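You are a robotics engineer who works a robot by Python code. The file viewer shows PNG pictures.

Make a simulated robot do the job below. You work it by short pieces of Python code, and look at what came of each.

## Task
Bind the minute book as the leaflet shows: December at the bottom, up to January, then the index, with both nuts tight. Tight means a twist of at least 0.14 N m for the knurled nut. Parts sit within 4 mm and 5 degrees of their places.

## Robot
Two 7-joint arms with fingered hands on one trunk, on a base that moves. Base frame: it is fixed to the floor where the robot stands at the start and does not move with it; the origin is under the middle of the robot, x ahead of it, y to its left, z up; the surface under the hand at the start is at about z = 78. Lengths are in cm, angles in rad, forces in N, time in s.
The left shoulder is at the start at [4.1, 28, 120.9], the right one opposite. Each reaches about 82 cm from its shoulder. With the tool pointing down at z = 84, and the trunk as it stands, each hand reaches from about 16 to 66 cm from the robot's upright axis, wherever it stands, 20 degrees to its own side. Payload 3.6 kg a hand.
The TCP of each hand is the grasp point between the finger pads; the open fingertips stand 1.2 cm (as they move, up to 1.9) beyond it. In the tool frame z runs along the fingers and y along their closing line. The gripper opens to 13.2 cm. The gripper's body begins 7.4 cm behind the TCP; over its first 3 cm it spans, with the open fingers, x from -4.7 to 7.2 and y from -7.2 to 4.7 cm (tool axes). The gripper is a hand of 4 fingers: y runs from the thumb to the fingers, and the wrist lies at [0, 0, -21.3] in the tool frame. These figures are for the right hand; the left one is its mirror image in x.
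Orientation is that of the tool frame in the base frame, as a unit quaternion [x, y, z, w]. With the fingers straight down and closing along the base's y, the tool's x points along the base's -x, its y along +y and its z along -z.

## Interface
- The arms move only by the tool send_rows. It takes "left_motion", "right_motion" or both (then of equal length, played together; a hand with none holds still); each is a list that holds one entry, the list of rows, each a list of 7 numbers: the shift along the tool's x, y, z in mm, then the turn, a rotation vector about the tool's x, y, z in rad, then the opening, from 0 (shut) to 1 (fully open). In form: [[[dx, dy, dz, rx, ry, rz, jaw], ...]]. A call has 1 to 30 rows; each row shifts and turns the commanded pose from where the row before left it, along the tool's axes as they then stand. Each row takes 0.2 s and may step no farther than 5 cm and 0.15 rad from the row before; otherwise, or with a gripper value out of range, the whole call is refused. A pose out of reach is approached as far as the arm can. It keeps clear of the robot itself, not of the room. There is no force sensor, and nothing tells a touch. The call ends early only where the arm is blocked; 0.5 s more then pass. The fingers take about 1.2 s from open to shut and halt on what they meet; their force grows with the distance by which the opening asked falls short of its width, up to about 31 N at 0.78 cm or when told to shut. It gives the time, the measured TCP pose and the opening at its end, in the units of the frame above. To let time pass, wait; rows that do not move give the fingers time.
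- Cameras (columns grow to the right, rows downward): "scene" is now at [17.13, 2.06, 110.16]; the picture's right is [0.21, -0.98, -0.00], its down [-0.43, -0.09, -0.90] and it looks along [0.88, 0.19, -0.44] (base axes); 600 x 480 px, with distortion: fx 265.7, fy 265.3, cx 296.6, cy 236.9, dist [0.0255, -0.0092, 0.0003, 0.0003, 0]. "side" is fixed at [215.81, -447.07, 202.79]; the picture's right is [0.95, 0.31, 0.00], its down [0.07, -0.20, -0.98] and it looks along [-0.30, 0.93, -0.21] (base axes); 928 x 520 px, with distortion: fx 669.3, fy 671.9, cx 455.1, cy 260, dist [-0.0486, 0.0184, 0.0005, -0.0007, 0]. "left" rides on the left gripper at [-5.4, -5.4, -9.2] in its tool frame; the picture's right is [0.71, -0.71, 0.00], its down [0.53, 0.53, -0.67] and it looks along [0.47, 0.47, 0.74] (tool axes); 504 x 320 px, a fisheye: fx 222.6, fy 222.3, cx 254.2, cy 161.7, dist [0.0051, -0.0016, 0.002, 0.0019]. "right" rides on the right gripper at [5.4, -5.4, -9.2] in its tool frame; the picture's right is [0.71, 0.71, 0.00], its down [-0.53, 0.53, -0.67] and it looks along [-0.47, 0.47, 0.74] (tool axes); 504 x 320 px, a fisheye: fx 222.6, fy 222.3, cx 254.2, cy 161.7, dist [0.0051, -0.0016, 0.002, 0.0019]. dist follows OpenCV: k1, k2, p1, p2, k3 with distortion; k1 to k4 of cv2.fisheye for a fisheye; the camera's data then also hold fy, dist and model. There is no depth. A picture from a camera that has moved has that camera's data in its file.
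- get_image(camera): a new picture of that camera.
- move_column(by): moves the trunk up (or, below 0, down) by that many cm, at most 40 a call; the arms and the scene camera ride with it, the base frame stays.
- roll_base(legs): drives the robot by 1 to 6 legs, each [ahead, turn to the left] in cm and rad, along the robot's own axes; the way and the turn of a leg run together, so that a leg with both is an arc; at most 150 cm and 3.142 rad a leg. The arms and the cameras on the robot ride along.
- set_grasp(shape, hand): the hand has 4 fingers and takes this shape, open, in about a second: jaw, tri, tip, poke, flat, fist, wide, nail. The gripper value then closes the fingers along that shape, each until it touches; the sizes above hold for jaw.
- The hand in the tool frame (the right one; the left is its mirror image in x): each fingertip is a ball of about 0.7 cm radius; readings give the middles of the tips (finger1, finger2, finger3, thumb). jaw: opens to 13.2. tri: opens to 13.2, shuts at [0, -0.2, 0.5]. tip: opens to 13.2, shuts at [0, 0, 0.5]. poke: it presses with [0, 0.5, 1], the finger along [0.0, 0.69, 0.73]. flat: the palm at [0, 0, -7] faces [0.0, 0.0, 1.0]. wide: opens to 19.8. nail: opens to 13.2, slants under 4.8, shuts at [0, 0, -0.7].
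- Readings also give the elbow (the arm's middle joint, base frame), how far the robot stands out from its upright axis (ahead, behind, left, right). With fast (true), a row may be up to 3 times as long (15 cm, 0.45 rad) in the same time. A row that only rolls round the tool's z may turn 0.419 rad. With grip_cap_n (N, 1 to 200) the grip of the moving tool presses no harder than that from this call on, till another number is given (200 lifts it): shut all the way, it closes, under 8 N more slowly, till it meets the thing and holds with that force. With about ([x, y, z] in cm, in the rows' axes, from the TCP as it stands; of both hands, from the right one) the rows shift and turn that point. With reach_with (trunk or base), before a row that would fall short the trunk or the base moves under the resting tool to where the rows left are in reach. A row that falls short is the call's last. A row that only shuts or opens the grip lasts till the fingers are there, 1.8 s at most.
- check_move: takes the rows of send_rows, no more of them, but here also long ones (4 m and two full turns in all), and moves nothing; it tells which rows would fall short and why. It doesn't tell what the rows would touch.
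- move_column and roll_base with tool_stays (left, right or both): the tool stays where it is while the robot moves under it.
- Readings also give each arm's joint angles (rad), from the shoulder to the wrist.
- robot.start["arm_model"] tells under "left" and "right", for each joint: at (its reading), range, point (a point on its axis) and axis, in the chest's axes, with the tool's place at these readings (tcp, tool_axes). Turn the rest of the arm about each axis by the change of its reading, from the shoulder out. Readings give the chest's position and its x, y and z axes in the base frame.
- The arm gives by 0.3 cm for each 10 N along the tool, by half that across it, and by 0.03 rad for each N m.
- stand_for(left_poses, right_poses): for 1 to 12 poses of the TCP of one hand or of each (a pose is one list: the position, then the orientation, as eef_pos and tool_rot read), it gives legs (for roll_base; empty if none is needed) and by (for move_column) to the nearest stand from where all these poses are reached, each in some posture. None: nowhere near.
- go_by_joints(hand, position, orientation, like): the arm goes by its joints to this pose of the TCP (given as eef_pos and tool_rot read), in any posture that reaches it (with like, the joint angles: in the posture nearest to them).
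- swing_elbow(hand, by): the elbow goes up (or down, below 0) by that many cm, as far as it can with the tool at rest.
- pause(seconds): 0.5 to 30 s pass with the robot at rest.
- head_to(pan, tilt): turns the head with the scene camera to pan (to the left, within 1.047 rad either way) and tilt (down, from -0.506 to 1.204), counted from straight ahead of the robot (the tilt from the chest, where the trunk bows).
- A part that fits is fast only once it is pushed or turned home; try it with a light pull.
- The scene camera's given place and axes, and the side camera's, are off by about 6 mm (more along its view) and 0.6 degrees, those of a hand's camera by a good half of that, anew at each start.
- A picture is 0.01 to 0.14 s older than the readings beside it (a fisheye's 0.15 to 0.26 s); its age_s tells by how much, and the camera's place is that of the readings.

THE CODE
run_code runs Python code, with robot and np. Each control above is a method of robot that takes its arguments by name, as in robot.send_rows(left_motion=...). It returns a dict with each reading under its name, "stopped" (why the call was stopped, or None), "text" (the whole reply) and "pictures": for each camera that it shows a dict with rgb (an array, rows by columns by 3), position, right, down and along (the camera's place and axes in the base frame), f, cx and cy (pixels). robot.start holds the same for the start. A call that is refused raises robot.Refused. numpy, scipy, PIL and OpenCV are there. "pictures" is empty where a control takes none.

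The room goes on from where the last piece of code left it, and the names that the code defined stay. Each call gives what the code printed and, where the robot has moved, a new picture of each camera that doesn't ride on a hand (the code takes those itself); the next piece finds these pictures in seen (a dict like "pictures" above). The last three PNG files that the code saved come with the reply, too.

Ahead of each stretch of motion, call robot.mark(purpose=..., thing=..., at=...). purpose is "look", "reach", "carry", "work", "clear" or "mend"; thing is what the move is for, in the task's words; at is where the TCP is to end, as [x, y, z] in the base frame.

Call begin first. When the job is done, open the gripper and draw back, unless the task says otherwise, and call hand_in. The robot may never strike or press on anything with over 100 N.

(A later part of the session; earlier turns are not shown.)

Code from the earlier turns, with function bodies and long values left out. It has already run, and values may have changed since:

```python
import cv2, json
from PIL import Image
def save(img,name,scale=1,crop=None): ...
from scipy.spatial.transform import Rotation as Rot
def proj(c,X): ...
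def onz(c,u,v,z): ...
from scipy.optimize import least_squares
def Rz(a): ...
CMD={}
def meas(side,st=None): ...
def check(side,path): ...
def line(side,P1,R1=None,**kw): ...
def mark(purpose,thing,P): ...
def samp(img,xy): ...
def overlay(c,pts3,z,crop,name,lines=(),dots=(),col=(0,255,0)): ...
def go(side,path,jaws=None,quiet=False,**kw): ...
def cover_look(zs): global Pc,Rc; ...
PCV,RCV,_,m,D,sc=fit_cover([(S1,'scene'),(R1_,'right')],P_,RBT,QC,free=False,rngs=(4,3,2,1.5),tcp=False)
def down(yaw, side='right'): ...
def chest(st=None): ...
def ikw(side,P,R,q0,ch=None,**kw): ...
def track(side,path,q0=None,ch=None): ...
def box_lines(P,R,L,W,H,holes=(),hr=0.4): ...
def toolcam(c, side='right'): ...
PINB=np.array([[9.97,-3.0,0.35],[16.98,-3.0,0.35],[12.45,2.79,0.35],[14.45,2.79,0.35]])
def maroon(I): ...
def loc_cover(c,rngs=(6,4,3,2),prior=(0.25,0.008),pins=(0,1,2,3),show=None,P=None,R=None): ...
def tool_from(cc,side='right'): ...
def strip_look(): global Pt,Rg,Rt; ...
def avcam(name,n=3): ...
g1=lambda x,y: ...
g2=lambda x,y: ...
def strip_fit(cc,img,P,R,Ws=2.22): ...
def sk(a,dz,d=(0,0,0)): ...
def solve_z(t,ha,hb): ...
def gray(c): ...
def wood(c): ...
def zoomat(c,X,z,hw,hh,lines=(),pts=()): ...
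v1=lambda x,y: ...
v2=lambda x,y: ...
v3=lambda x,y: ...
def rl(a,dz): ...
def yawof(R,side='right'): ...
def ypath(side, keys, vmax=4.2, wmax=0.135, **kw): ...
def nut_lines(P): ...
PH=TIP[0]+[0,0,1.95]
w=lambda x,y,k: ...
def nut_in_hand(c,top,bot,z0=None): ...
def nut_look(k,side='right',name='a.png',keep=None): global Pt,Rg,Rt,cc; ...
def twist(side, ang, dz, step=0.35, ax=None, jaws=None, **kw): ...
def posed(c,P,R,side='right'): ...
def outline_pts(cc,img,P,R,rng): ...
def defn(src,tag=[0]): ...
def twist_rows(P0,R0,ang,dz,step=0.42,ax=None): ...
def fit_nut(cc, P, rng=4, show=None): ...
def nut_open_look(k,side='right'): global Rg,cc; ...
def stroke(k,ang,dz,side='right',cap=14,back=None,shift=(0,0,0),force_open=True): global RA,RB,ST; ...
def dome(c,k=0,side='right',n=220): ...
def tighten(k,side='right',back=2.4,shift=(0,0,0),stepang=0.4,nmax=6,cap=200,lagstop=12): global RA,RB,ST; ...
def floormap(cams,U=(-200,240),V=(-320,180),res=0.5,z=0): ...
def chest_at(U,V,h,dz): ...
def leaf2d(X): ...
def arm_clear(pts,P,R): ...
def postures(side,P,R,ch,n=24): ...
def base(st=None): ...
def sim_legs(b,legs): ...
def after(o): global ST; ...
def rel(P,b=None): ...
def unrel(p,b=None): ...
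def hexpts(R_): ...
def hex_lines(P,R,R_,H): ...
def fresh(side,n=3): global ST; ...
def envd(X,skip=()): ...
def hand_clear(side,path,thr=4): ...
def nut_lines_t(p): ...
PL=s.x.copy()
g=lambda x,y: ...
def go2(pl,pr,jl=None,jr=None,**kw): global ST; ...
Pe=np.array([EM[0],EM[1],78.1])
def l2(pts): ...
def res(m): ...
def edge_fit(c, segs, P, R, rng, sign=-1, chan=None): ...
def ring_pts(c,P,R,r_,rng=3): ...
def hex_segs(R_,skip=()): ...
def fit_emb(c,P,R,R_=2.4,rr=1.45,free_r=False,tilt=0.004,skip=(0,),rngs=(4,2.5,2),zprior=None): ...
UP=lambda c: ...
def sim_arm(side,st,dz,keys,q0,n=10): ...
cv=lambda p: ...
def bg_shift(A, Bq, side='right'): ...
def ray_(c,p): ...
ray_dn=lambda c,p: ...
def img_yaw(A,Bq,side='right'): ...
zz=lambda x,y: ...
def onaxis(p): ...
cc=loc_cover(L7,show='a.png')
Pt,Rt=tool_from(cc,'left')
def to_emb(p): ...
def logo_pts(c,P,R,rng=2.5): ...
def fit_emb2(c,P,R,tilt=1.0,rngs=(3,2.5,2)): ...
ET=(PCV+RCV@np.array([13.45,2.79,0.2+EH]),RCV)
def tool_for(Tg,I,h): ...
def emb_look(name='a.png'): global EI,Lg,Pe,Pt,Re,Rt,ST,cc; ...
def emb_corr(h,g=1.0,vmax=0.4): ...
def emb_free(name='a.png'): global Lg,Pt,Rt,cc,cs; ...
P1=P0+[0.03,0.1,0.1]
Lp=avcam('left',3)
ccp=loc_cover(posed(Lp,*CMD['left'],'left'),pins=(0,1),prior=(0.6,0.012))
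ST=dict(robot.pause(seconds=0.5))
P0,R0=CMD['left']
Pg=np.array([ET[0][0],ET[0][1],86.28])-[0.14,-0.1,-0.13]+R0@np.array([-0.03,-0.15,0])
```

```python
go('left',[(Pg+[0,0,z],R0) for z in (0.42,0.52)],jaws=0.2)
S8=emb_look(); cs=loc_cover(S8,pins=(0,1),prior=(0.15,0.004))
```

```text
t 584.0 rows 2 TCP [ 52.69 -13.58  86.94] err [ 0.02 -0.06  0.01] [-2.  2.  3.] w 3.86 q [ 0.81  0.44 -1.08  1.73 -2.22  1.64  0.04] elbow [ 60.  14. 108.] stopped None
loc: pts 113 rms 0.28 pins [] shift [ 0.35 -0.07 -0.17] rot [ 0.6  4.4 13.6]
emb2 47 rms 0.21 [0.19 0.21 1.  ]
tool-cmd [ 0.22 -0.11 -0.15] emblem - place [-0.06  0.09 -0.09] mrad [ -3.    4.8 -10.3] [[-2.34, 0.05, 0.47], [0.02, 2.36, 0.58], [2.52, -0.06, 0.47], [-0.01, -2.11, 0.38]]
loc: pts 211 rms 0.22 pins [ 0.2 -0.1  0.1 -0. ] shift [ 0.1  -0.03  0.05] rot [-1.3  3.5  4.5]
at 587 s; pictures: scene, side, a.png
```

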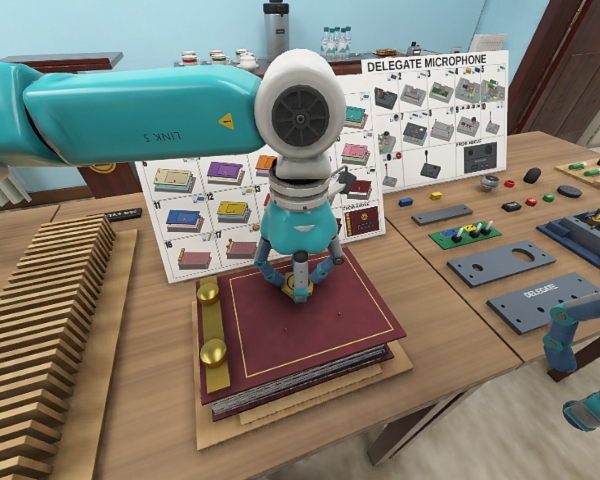

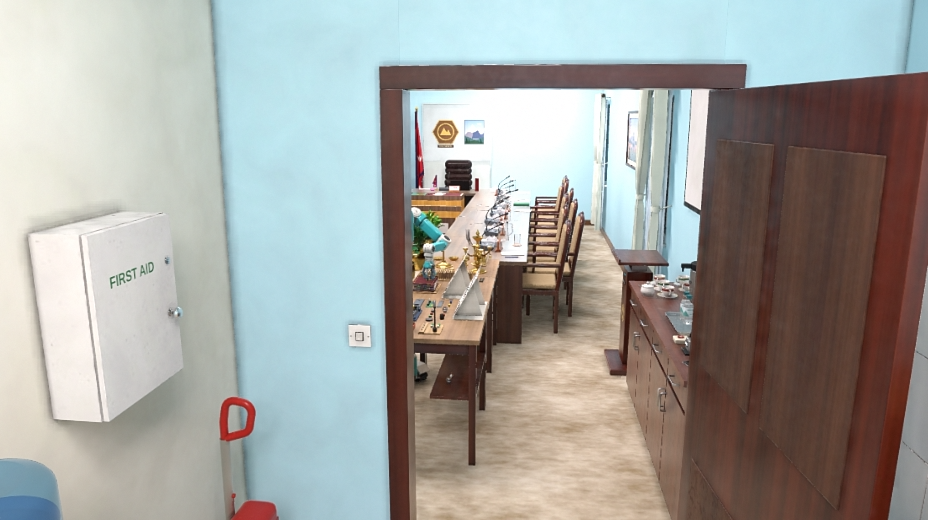

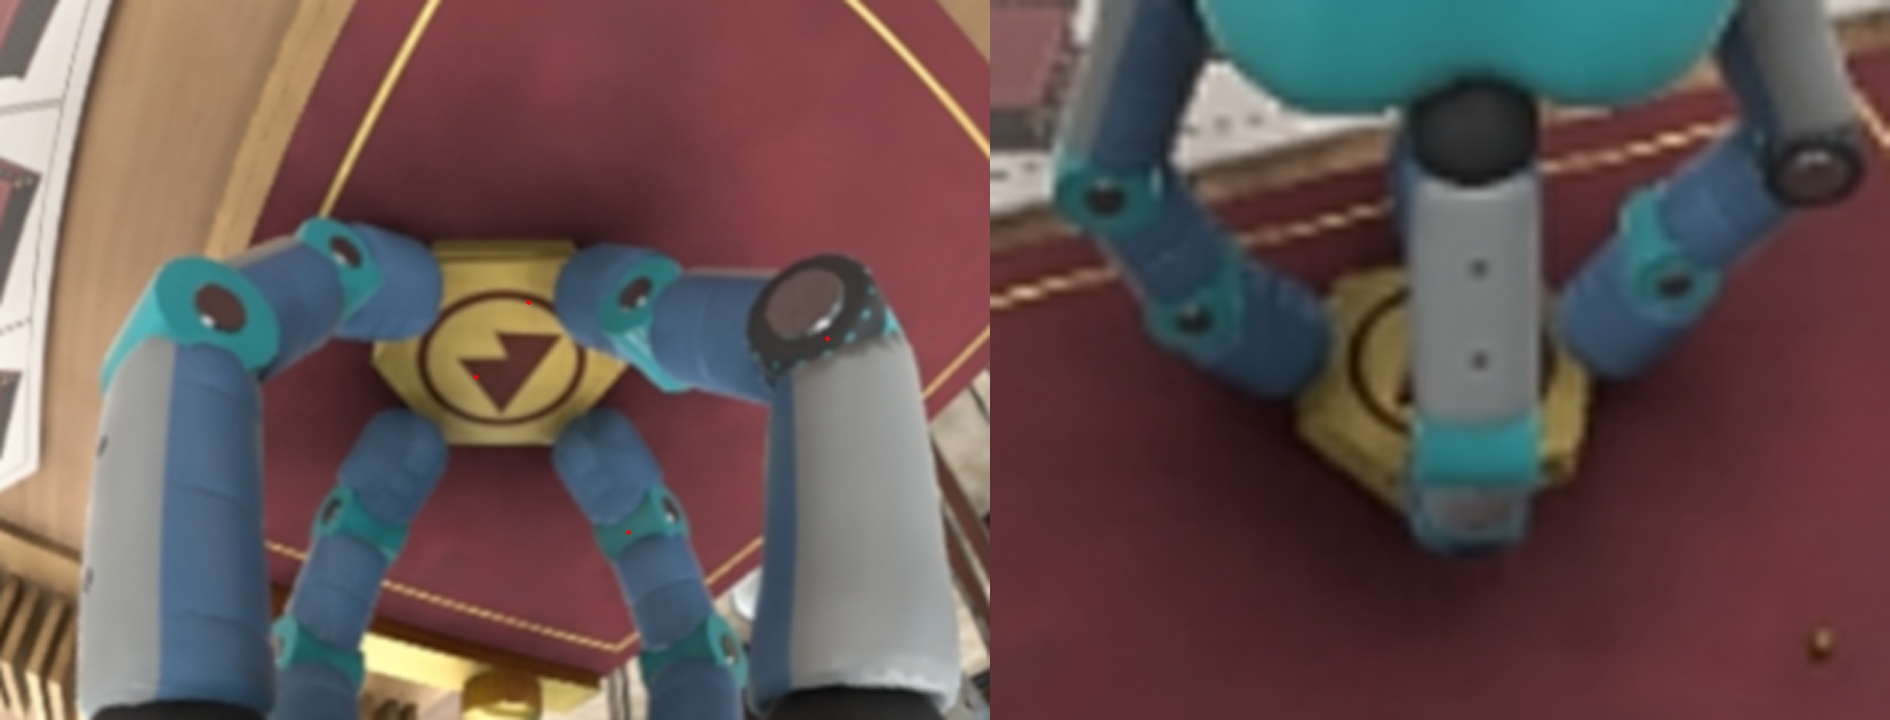

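```python
_envd=envd
def lampd(X):
    r=np.hypot(X[:,0]-83,X[:,1]-45.4); return np.minimum(np.hypot(np.maximum(r-13.5,0),np.maximum(X[:,2]-99.5,0)),np.hypot(np.maximum(r-6,0),np.maximum(X[:,2]-113,0)))
def envd(X,skip=()):
    d=_envd(X); d['lamp']=lampd(X); return d
P0,R0=CMD['left']; y0=yawof(R0,'left'); tn=PL[2]-y0
Ph=np.array([PL[0],PL[1],83.3])
keys=[(P0+[0.3,0.5,3.2],0),((56,-6,91.8),0),((63,6,92),0),((71.5,17,91.5),0.2*tn),((80,20.6,90.3),0.6*tn),((87,18.6,88),0.95*tn),(Ph+[0,0,1.5],tn),(Ph,tn)]
pth=ypath('left',keys,vmax=4.4)
print(len(pth),hand_clear('left',pth,6))
for (p,r_),(q,e,pts) in zip(pth,track('left',pth)): print(p.round(1),q.round(2),round(e,2),pts[3].round(0))
print(check('left',pth+line('left',Ph,pth[-1][1])[-1:]+[(np.array([PL[0],PL[1],79.2]),pth[-1][1])])[:400])
```

```text
16 {'h_table': 4.3, 'h_leaf': 2.6, 'h_div': 2.8, 'h_stack': 2.9, 'h_nuts': 3.6}
[ 52.8 -13.4  88.9] [ 0.83  0.46 -1.06  1.77 -2.19  1.69  0.06] 0.0 [ 60.  14. 109.]
[ 53.7 -11.2  91. ] [ 0.83  0.53 -1.02  1.87 -2.15  1.73  0.07] 0.0 [ 62.  16. 109.]
[55.4 -7.3 91.7] [ 0.78  0.66 -0.98  1.98 -2.12  1.73  0.05] 0.0 [ 63.  21. 110.]
[57.4 -3.3 91.9] [ 0.72  0.79 -0.95  2.06 -2.09  1.7  -0.01] 0.0 [ 63.  25. 111.]
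[59.5  0.5 92. ] [ 0.66  0.92 -0.9   2.11 -2.06  1.65 -0.08] 0.0 [ 63.  29. 112.]
[61.8  4.2 92. ] [ 0.59  1.05 -0.85  2.13 -2.02  1.58 -0.17] 0.0 [ 63.  33. 114.]
[64.2  7.8 92. ] [ 0.53  1.17 -0.81  2.12 -1.98  1.51 -0.28] 0.0 [ 62.  37. 116.]
[66.6 11.5 91.9] [ 0.46  1.28 -0.77  2.09 -1.93  1.42 -0.42] 0.0 [ 61.  39. 119.]
[69.2 15.  91.7] [ 0.41  1.37 -0.74  2.02 -1.87  1.33 -0.59] 0.0 [ 60.  41. 121.]
[72.5 17.7 91.4] [ 0.39  1.41 -0.73  1.9  -1.81  1.28 -0.79] 0.0 [ 60.  42. 122.]
[76.1 19.7 91. ] [ 0.41  1.41 -0.73  1.75 -1.77  1.26 -1.03] 0.0 [ 60.  42. 122.]
[79.9 20.6 90.3] [ 0.47  1.35 -0.75  1.57 -1.75  1.27 -1.27] 0.0 [ 61.  40. 121.]
[83.6 20.  89.5] [ 0.56  1.26 -0.78  1.36 -1.75  1.3  -1.49] 0.0 [ 62.  38. 119.]
[87.1 18.5 87.9] [ 0.67  1.12 -0.81  1.11 -1.78  1.31 -1.7 ] 0.0 [ 64.  34. 117.]
[88.8 17.1 85.3] [ 0.73  1.   -0.84  0.89 -1.81  1.28 -1.81] 0.0 [ 64.  30. 116.]
[88.8 17.1 83.3] [ 0.73  0.95 -0.85  0.81 -1.81  1.24 -1.85] 0.0 [ 64.  29. 115.]
every row is in reach
at 589 s; pictures: scene, side
```

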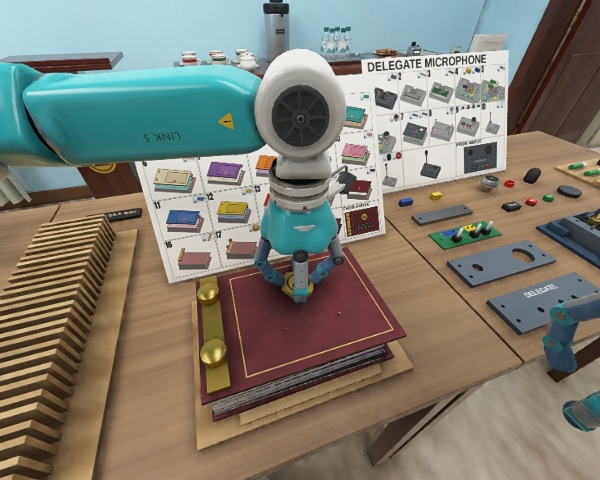

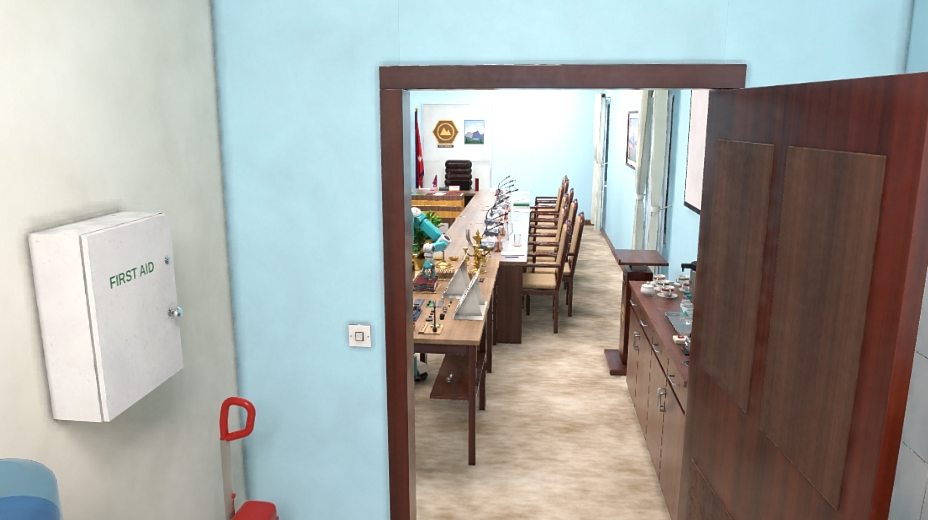

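```python
keys=[(P0+[0.3,0.5,3.2],0),((55.5,-6,91.8),0.3*tn),((62,6,92),0.8*tn),((70.5,17.5,91.5),tn),((80,21.6,90.3),tn),((87,19.2,88),tn),(Ph+[0,0,1.5],tn),(Ph,tn)]
pth=ypath('left',keys,vmax=4.4); print(len(pth),hand_clear('left',pth,6))
mark('reach','title plate',[PL[0],PL[1],79.25])
go('left',pth,jaws=0.46,grip_cap_n=16)
ST=dict(robot.pause(seconds=0.5)); Lq=avcam('left',4)
save(Lq['rgb'],'a.png',3)
```

```text
17 {'h_table': 4.3, 'h_leaf': 4.5, 'h_div': 2.8, 'h_stack': 2.8, 'h_nuts': 3.6}
t 593.5 rows 17 TCP [88.92 17.11 83.03] err [ 0.08  0.02 -0.27] [-3.  4.  4.] w 6.04 q [ 0.76  0.97 -0.92  0.81 -1.75  1.21 -1.85] elbow [ 65.  29. 115.] stopped None
at 594 s; pictures: scene, side, a.png
```

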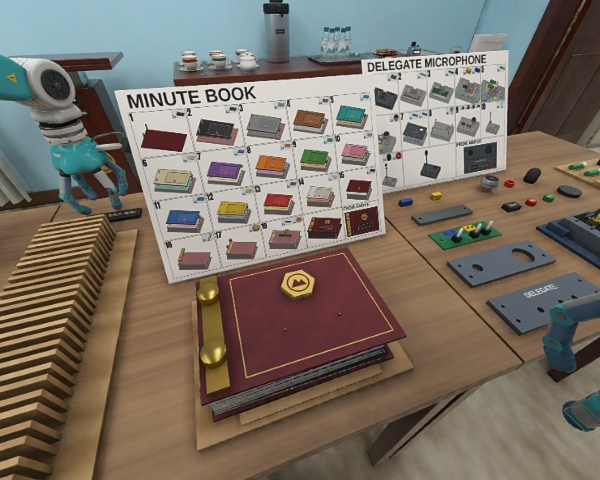

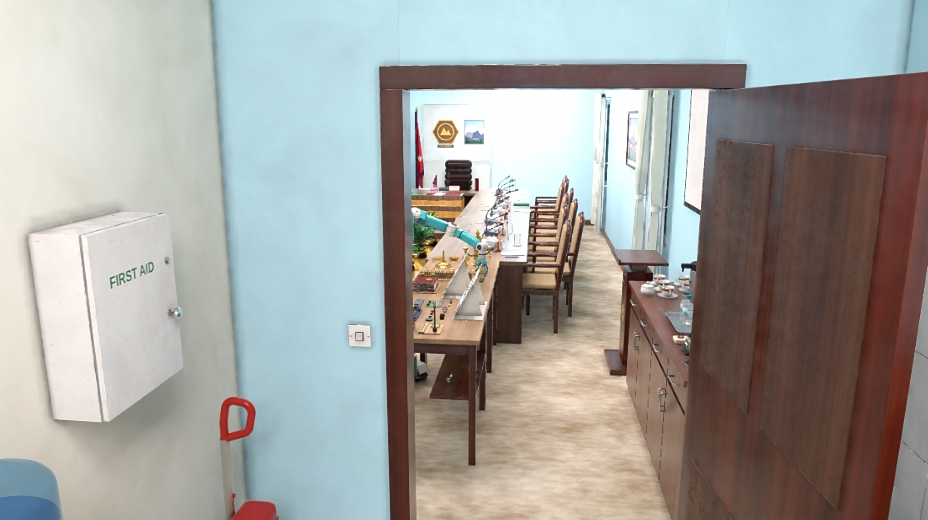

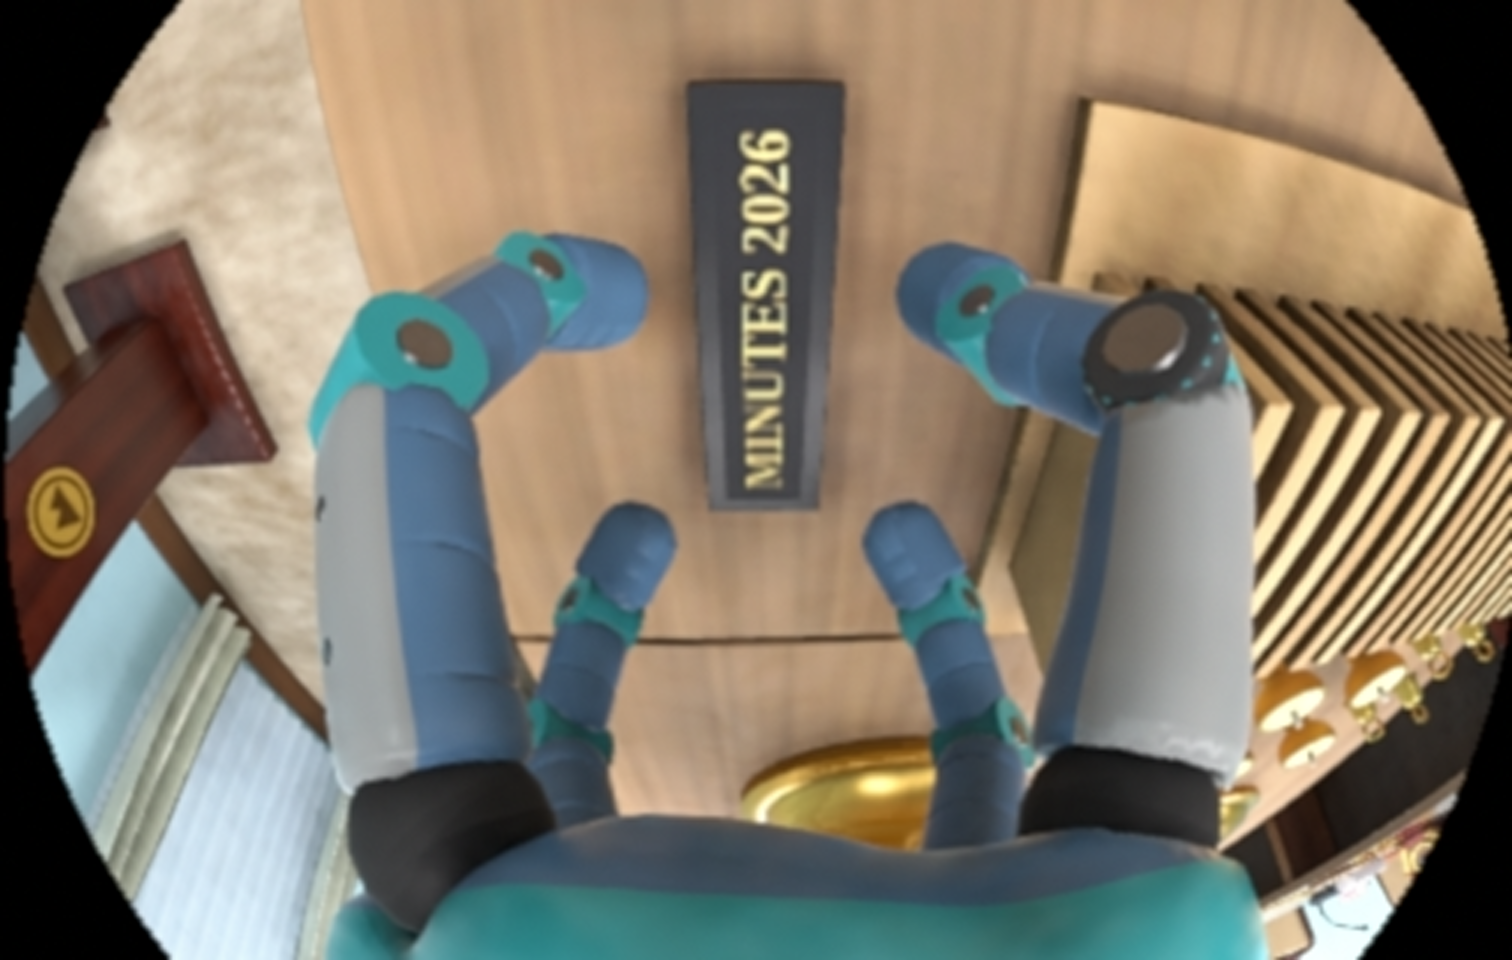

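```python
def plate_pts(c,P,R,L,W,rng=3,mask=True):
    img=c['rgb'].astype(float); D=[]
    segs=[(np.c_[np.linspace(-L/2+.25,L/2-.25,40),np.full(40,s*W/2),np.zeros(40)],np.array([1.,0,0]),np.array([0,s,0.])) for s in(-1,1)]+[(np.c_[np.full(12,s*L/2),np.linspace(-W/2+.25,W/2-.25,12),np.zeros(12)],np.array([0,1.,0]),np.array([s,0,0.])) for s in(-1,1)]
    for k,(Xs,tg,ou) in enumerate(segs):
        for X in Xs:
            if (R@ou)@(c['position']-(P+R@X))>0: X=X-[0,0,PH]     # a side that faces the camera: its outline is the lower edge
            p=proj(c,P+R@X)[0]; tt=proj(c,P+R@(X+0.05*tg))[0]-p; tt/=np.linalg.norm(tt); n=np.array([-tt[1],tt[0]]); n*=np.sign(n@(proj(c,P+R@(X+0.05*ou))[0]-p))
            if not(6<p[0]<img.shape[1]-7 and 6<p[1]<img.shape[0]-7): continue
            s=np.arange(-rng-1,rng+1.01,.125); I=np.mean([samp(img,p+s[:,None]*n+j*tt) for j in(-.7,0,.7)],0)
            if I[-1,0]<1.2*I[-1,2] or abs(I[0,2]/(I[0,0]+1)-1.08)>0.2: continue
            g=I[:,0]-I[:,2]; d=np.diff(g)
            if g[-1]-g[0]<15: continue
            g=I[:,0] if I[-1,0]-I[0,0]>40 else g; d=np.diff(g); d=np.maximum(d-0.3*d.max(),0); D.append((X,p+n*(d@(s[1:]+s[:-1])/2)/d.sum(),n,k))
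    return D
PH=0.8
def Rpl(y): return Rz(y)
P,R,L,W=np.array([PL[0],PL[1],78.1+PH]),Rz(PL[2]),PL[3],PL[4]
for rng in (5,3,2):
    D=plate_pts(Lq,P,R,L,W,rng); X,pp,nn=[np.array([d[k] for d in D]) for k in range(3)]
    f=lambda x:((proj(Lq,P+[x[0],x[1],0]+(X*[1+x[3],1+x[4],1])@(Rz(x[2])@R).T)-pp)*nn).sum(1)
    s=least_squares(f,np.zeros(5),loss='soft_l1',f_scale=0.3); x=s.x; P=P+[x[0],x[1],0]; R=Rz(x[2])@R; L*=1+x[3]; W*=1+x[4]
print(len(D),np.bincount([d[3] for d in D]),s.fun.std().round(2),P.round(2),np.arctan2(R[1,0],R[0,0]).round(3),round(L,2),round(W,2)); PLT=(P,R); PLL,PLW=L,W
Pm,Rm=meas('left'); print('in tool',(Rm.T@(P-Pm)).round(2),'cmd',CMD['left'][0],yawof(Rm,'left'))
S9=avcam('scene',5)
a=overlay(Lq,[],5,(200,15,310,180),None,box_lines(P,R,L,W,0),pp); b_=overlay(S9,[],11,(300,195,400,270),None)
Image.fromarray(np.hstack([a,b_])).save('a.png')
print('rack end',onz(Lq,1090/3,100/3,78.6).round(1),onz(Lq,1016/3,568/3,78.6).round(1))
```

```text
104 [40 40 12 12] 0.16 [89.04 17.31 78.9 ] -1.609 11.12 3.05
in tool [0.08 0.26 4.13] cmd [88.84 17.08 83.3 ] -1.6029727099475444
rack end [82.1 11.8 78.6] [81.  26.2 78.6]
at 594 s; pictures: a.png
```

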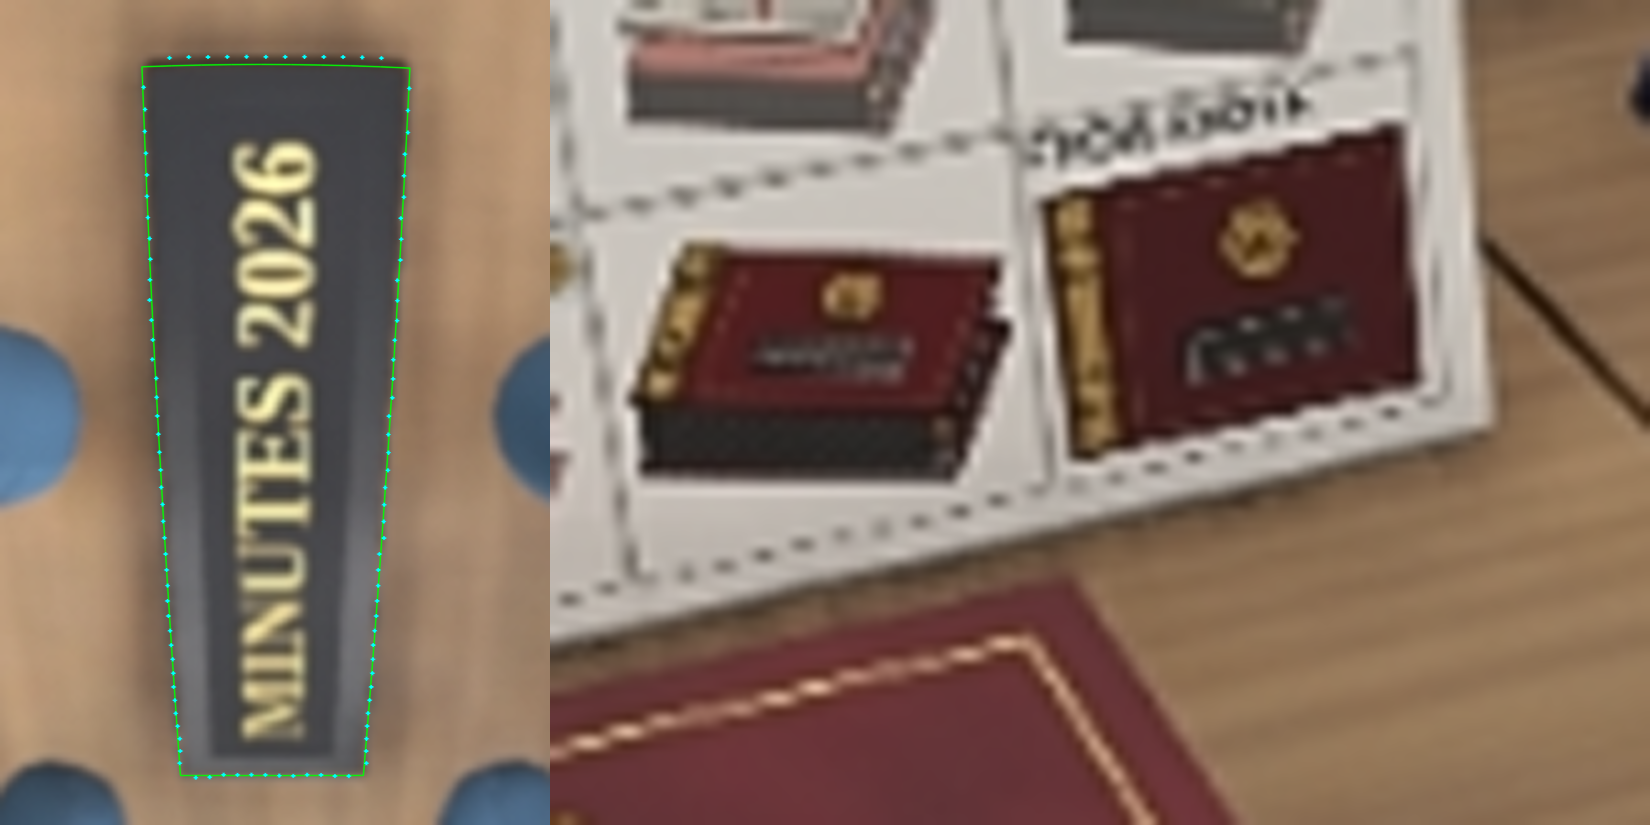

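```python
def fit_plate_tool(c,P,R,L=11.0,W=3.0,tilt=0.004,rngs=(5,3,2),side='left'):
    t=toolcam(c,side)
    for rng in rngs:
        D=plate_pts(t,P,R,L,W,rng); X,pp,nn=[np.array([d[k] for d in D]) for k in range(3)]
        def f(x):
            R2=R@Rot.from_rotvec(x[3:]).as_matrix(); e=((proj(t,P+x[:3]+X@R2.T)-pp)*nn).sum(1); return np.r_[np.sign(e)*0.3*np.sqrt(np.log1p((e/0.3)**2)),np.cross(R2[:,2],[0,0,1])*0.3/tilt]
        s=least_squares(f,np.zeros(6)); P=P+s.x[:3]; R=R@Rot.from_rotvec(s.x[3:]).as_matrix()
    print('plate',np.bincount([d[3] for d in D]),'rms %.2f'%s.fun[:len(D)].std(),P.round(3),'normal',(R[:,2]*1000).round(),'yaw',np.arctan2(R[1,0],R[0,0]).round(4)); return P,R,pp
Pq,Rq,_=fit_plate_tool(Lq,Rm.T@(P-Pm),Rm.T@R)
P0,R0=CMD['left']; dyaw=np.arctan2(Rq[1,0],Rq[0,0])+3*np.pi/4; print(dyaw)
R1=R0@Rz(dyaw); P1=P0+R0@(Pq-[0.05,0.1,1.25]); print(P1)
Pq0,Pcmd0=Pq.copy(),P0.copy()
go('left',line('left',P1,R1,vmax=1.5)); ST=dict(robot.pause(seconds=0.5)); Lq2=avcam('left',4)
Pq2,Rq2,pp=fit_plate_tool(Lq2,np.array([0.05,0.1,1.25]),Rz(-dyaw)@Rq); print('moved cmd',(P1-P0).round(2),'meas',(meas('left')[0]-Pm).round(2),'seen',(R0@(Pq-Pq2)).round(2))
overlay(toolcam(Lq2,'left'),[],4,(120,0,390,240),'a.png',box_lines(Pq2,Rq2,11,3,0),pp)
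```

```text
plate [40 40 12 12] rms 0.13 [-0.04  0.19  4.14] normal [    2.     1. -1000.] yaw -2.3495
0.0066760238754590695
[88.97 17.08 80.41]
t 595.4 rows 4 TCP [89.02 16.99 80.23] err [ 0.05 -0.09 -0.18] [-3.  2.  4.] w 6.04 q [ 0.77  0.88 -0.93  0.64 -1.74  1.16 -1.94] elbow [ 64.  26. 114.] stopped None
plate [40 40 12  4] rms 0.13 [0.1  0.06 1.27] normal [    1.    -1. -1000.] yaw -2.356
moved cmd [ 0.12 -0.   -2.89] meas [ 0.1  -0.13 -2.8 ] seen [ 0.19 -0.02 -2.87]
at 596 s; pictures: scene, side, a.png
```

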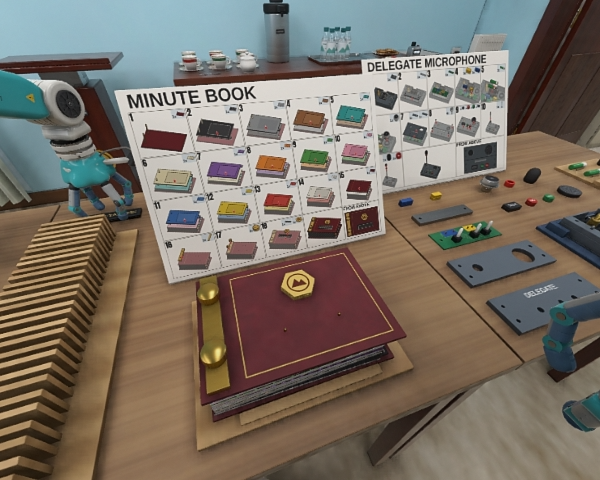

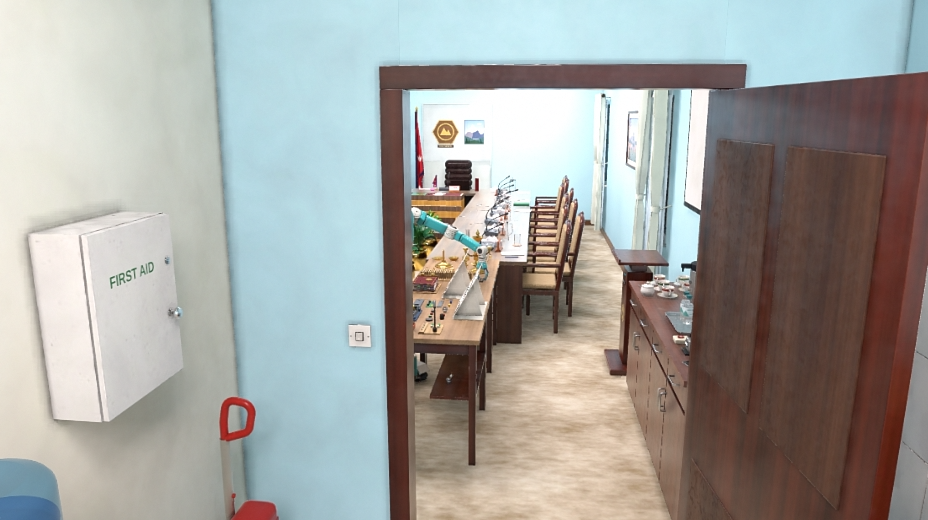

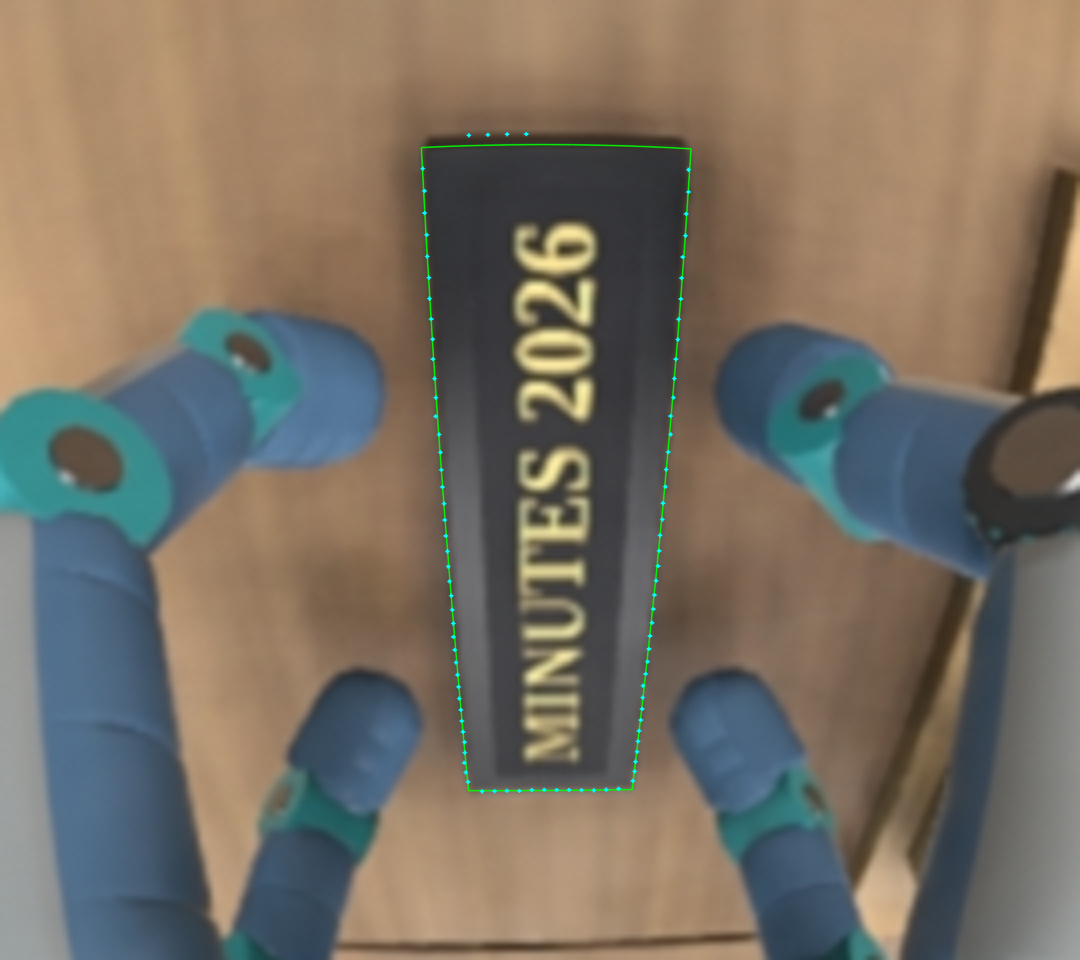

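```python
P0,R0=CMD['left']; P1=P0+R0@(Pq2-[0.07,0.1,0.3])
go('left',line('left',P1,vmax=0.6),quiet=True)
go('left',[CMD['left']],jaws=0.25,grip_cap_n=16); ST=dict(robot.pause(seconds=0.5)); Lq3=avcam('left',4); print(ST['left_fingertips'])
Pq3,Rq3,pp=fit_plate_tool(Lq3,np.array([0.07,0.1,0.3]),Rq2,tilt=0.05)
overlay(toolcam(Lq3,'left'),[],4,(120,0,390,240),'a.png',box_lines(Pq3,Rq3,11,3,0),pp)
```

```text
t 597.9 rows 1 TCP [88.99 17.04 79.16] err [ 0.07 -0.04 -0.28] [-3.  2.  4.] w 4.36 q [ 0.77  0.84 -0.94  0.58 -1.74  1.14 -1.97] elbow [ 64.  25. 113.] stopped None
[[-2.73, -0.01, 0.35], [0.0, 2.68, 0.42], [2.59, 0.01, 0.43], [-0.02, -2.59, 0.4]]
plate [23 22 12] rms 0.14 [-0.01  0.1   0.22] normal [   -9.    -5. -1000.] yaw -2.3524
at 598 s; pictures: scene, side, a.png
```

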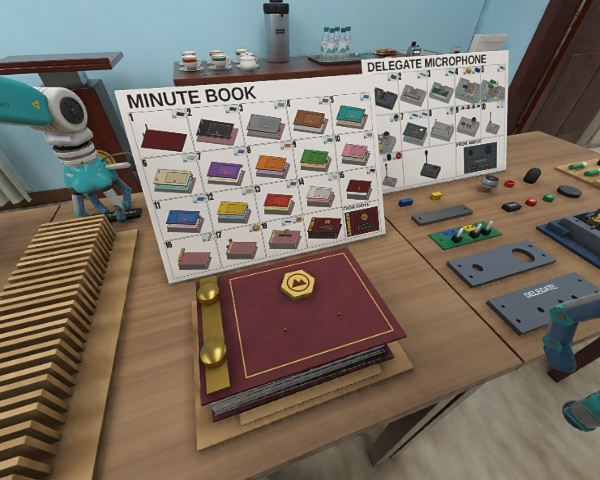

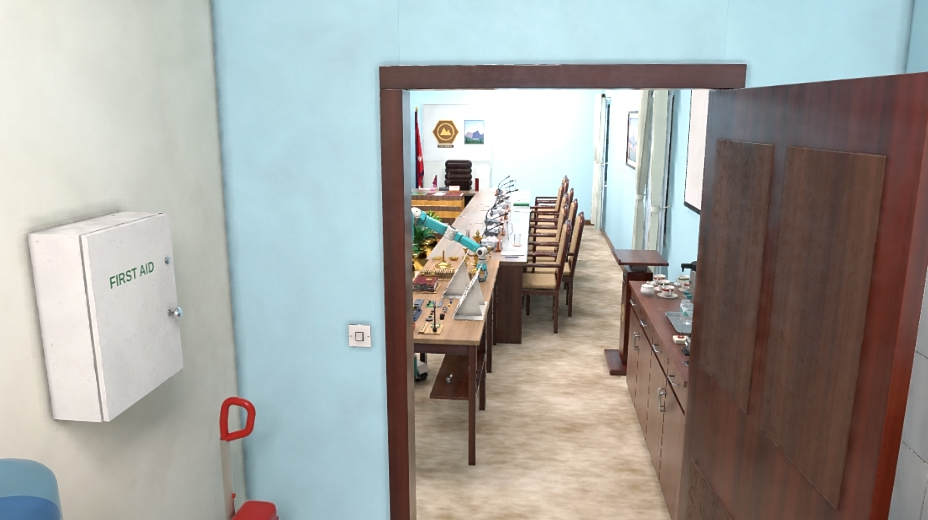

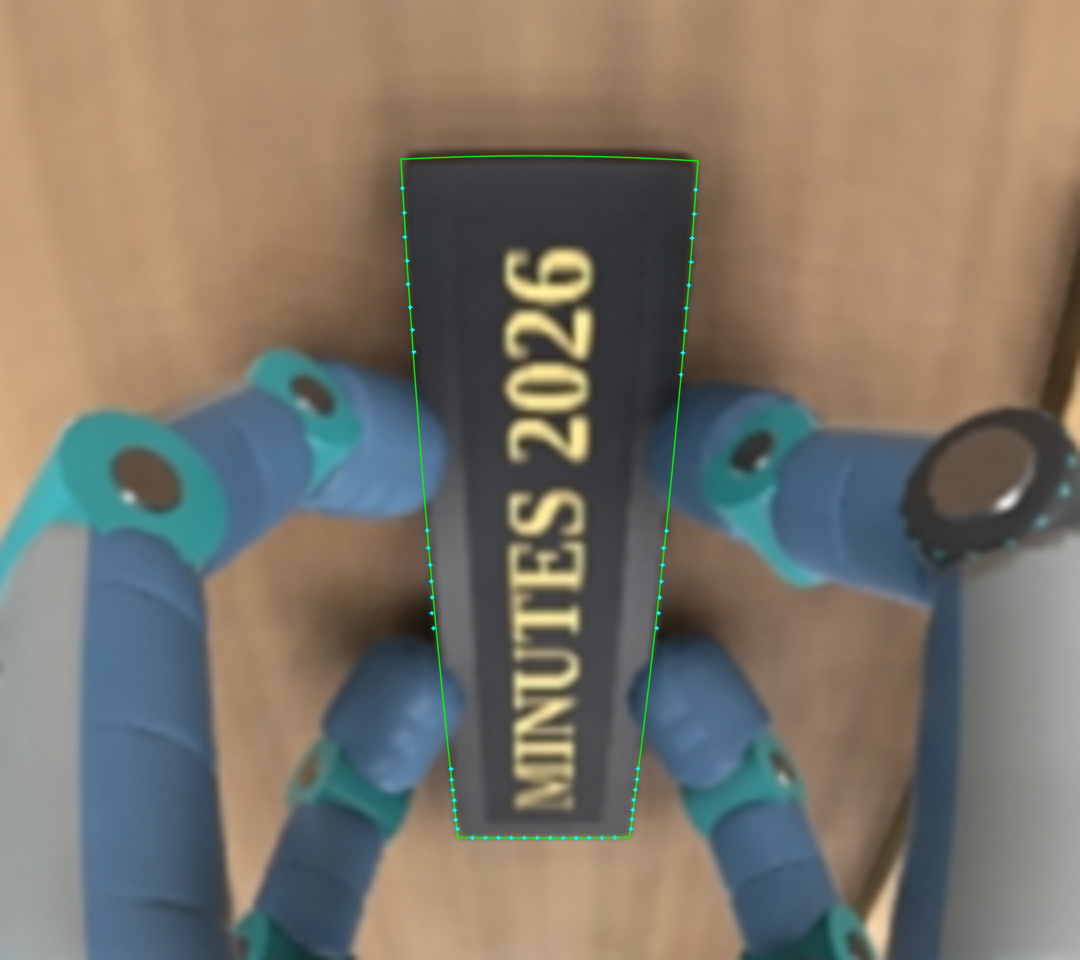

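```python
tq=toolcam(Lq2,'left'); gx,gy=np.meshgrid(np.arange(-4.9,4.91,0.05),np.arange(-0.85,0.851,0.05)); TX=np.c_[gx.ravel(),gy.ravel(),0*gx.ravel()]
gold=lambda c:(lambda a:(a[...,0]+a[...,1])/2-0.8*a[...,2])(c['rgb'].astype(float))
def sampg(g,p): return cv2.remap(g.astype(np.float32),p[:,0].astype(np.float32)[None],p[:,1].astype(np.float32)[None],cv2.INTER_CUBIC)[0].astype(float)
from scipy.ndimage import map_coordinates,gaussian_filter
def fit_text(c,P,R,sigs=(1.5,0.6),tilt=None,ref=None):
    rc,rP,rR=ref or (tq,Pq2,Rq2)
    for sg in sigs:
        Tm=map_coordinates(gaussian_filter(gold(rc),sg),proj(rc,rP+TX@rR.T).T[::-1],order=1); g=gaussian_filter(gold(c),sg); Tn=np.c_[Tm,Tm*TX[:,0],np.ones(len(Tm)),TX[:,0]]; Q=np.linalg.qr(Tn)[0]
        def f(x):
            R2=R@Rot.from_rotvec(x[3:]).as_matrix(); I=map_coordinates(g,proj(c,P+x[:3]+TX@R2.T).T[::-1],order=1); I=(I-I.mean())/I.std(); return I-Q@(Q.T@I)
        s=least_squares(f,np.zeros(6),diff_step=None,x_scale=[1,1,1,.3,.3,.3],jac=lambda x:np.stack([(f(x+d)-f(x-d))/(2*d.sum()) for d in np.diag([.01,.01,.01,.004,.002,.002])],1)); P=P+s.x[:3]; R=R@Rot.from_rotvec(s.x[3:]).as_matrix()
    print('text rms %.3f'%s.fun.std(),P.round(3),'turn from level (roll,pitch,yaw)',(Rot.from_matrix(Rq2.T@R).as_rotvec()*1000).round()); return P,R
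fit_text(toolcam(Lq,'left'),Pq,Rq); PI_=fit_text(toolcam(Lq3,'left'),Pq3,Rq3)
P0,R0=CMD['left']; PT=(PCV+RCV@np.array([13.475,-3.0,0.2+PH]),RCV)
mark('carry','title plate',tool_for(PT,PI_,0)[0])
go('left',line('left',P0+[-0.2,0.3,4],vmax=1.6)); ST=dict(robot.pause(seconds=0.5)); Lq4=avcam('left',4); print(ST['left_fingertips'])
PI_=fit_text(toolcam(Lq4,'left'),*PI_)
overlay(toolcam(Lq4,'left'),[],4,(120,0,390,240),'a.png',box_lines(*PI_,11,3,0))
```

```text
text rms 0.179 [-0.05  0.18  4.12] turn from level (roll,pitch,yaw) [  8. -10.  -7.]
text rms 0.161 [0.01 0.13 0.19] turn from level (roll,pitch,yaw) [ 4. -2. -6.]
t 599.9 rows 5 TCP [88.69 17.37 83.12] err [-0.03 -0.01 -0.32] [-3.  2.  4.] w 4.38 q [ 0.75  0.98 -0.93  0.83 -1.74  1.21 -1.85] elbow [ 64.  29. 115.] stopped None
[[-2.73, -0.01, 0.35], [0.0, 2.68, 0.42], [2.59, 0.01, 0.43], [-0.02, -2.59, 0.4]]
text rms 0.154 [0.01 0.13 0.2 ] turn from level (roll,pitch,yaw) [ 6. -2. -6.]
at 600 s; pictures: scene, side, a.png
```

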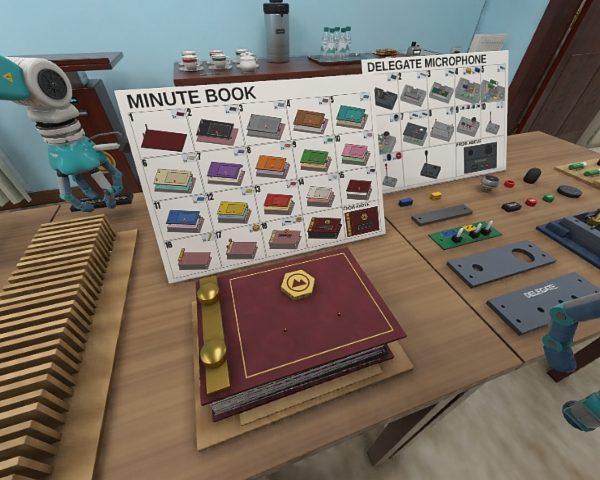

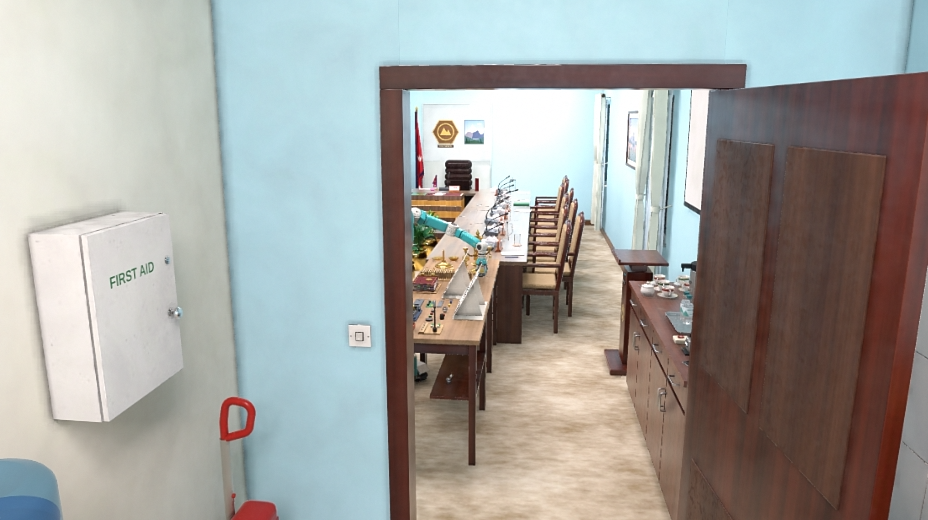

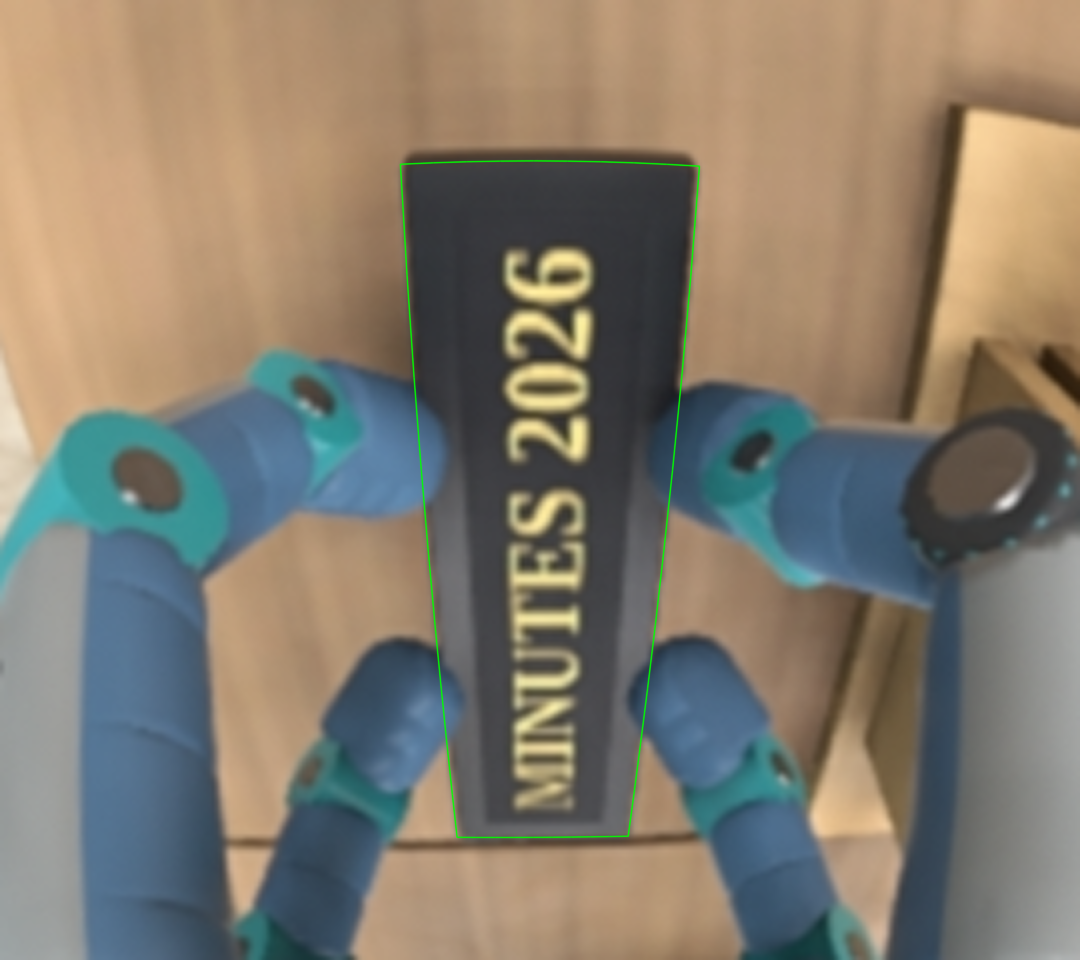

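```python
PIv=(PI_[0],Rz(np.arctan2(PI_[1][1,0],PI_[1][0,0]))@np.diag([1,-1,-1.]))
Ph,Rh=tool_for(PT,PIv,0.95); Ph=Ph-[0.17,-0.1,-0.17]; Rh=Rot.from_rotvec([0,-0.003,-0.011]).as_matrix()@Rh
P0,R0=CMD['left']; tn=yawof(Rh,'left')-yawof(R0,'left'); print(Ph,tn)
keys=[((87,19.4,88.2),0),((80,21.6,90.5),0),((70.5,17.3,91.5),0),((60.5,4,92),0.5*tn),((51.5,-9,91.3),tn),(Ph+[0.3,0.4,1.9],tn),(Ph,tn)]
pth=ypath('left',keys,vmax=4.2); pth[-1]=(Ph,Rh); print(len(pth),hand_clear('left',pth,6))
mn={}
for p,r_ in pth:
    X=p+(PI_[0]+np.array([[a,b,-PH] for a in np.linspace(-5.5,5.5,9) for b in(-1.5,1.5)])@PI_[1].T)@r_.T
    for k,v in envd(X).items(): mn[k]=min(mn.get(k,99),v.min().round(1))
print(mn, check('left',pth)[:100])
go('left',pth)
def pl_look(name='a.png'):
    global Lg,cc,Pt,Rt,PI_,Pe,Re,ST
    ST=dict(robot.pause(seconds=0.5)); Lg=avcam('left',4); cc=loc_cover(posed(Lg,*CMD['left'],'left'),pins=()); Pt,Rt=tool_from(cc,'left')
    PI_=fit_text(toolcam(Lg,'left'),*PI_); Pe,Re=Pt+Rt@PI_[0],Rt@PI_[1]
    print('tool-cmd',(Pt-CMD['left'][0]).round(2),'plate - place',(Pe-PT[0]).round(3),'mrad',(Rot.from_matrix(Re@PT[1].T).as_rotvec()*1000).round(1),ST['left_fingertips'])
    S=avcam('scene',4); cs=loc_cover(S,pins=(),prior=(0.15,0.004))
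    a=overlay(cc,[PCV+RCV@p for p in PINB],3,(90,0,420,240),None); b_=zoomat(cs,PT[0],6,70,60,box_lines(Pe,Re,11,3,0),[PCV+RCV@p for p in PINB[:2]])
    Image.fromarray(np.hstack([a,b_])).save(name); return cs
cs=pl_look()
```

```text
[ 46.78 -13.44  87.21] 0.02829852342960426
17 {'h_leaf': 4.5, 'h_div': 3.2, 'h_stack': 1.2, 'h_nuts': 3.6}
{'table': np.float64(6.1), 'leaf': np.float64(5.3), 'leaf2': np.float64(36.6), 'strut': np.float64(5.6), 'lamp': np.float64(4.8), 'div': np.float64(4.1), 'stack': np.float64(1.1), 'nuts': np.float64(3.0)} every row is in reach
t 604.3 rows 17 TCP [ 46.71 -13.53  87.21] err [-0.07 -0.09 -0.  ] [-4.  5.  1.] w 4.43 q [ 0.83  0.39 -1.2   1.82 -2.24  1.66 -0.29] elbow [ 59.  13. 108.] stopped None
loc: pts 63 rms 0.21 pins [] shift [ 0.29  0.11 -0.25] rot [-0.6  3.2 14.1]
text rms 0.167 [0.01 0.14 0.22] turn from level (roll,pitch,yaw) [ 3.  2. -7.]
tool-cmd [ 0.16  0.1  -0.26] plate - place [0.   0.2  0.84] mrad [ 1.  -4.2  1.7] [[-2.73, -0.01, 0.35], [0.0, 2.68, 0.42], [2.59, 0.01, 0.43], [-0.02, -2.59, 0.4]]
loc: pts 189 rms 0.22 pins [] shift [ 0.08 -0.06  0.06] rot [-2.6  2.8  6.7]
at 605 s; pictures: scene, side, a.png
```

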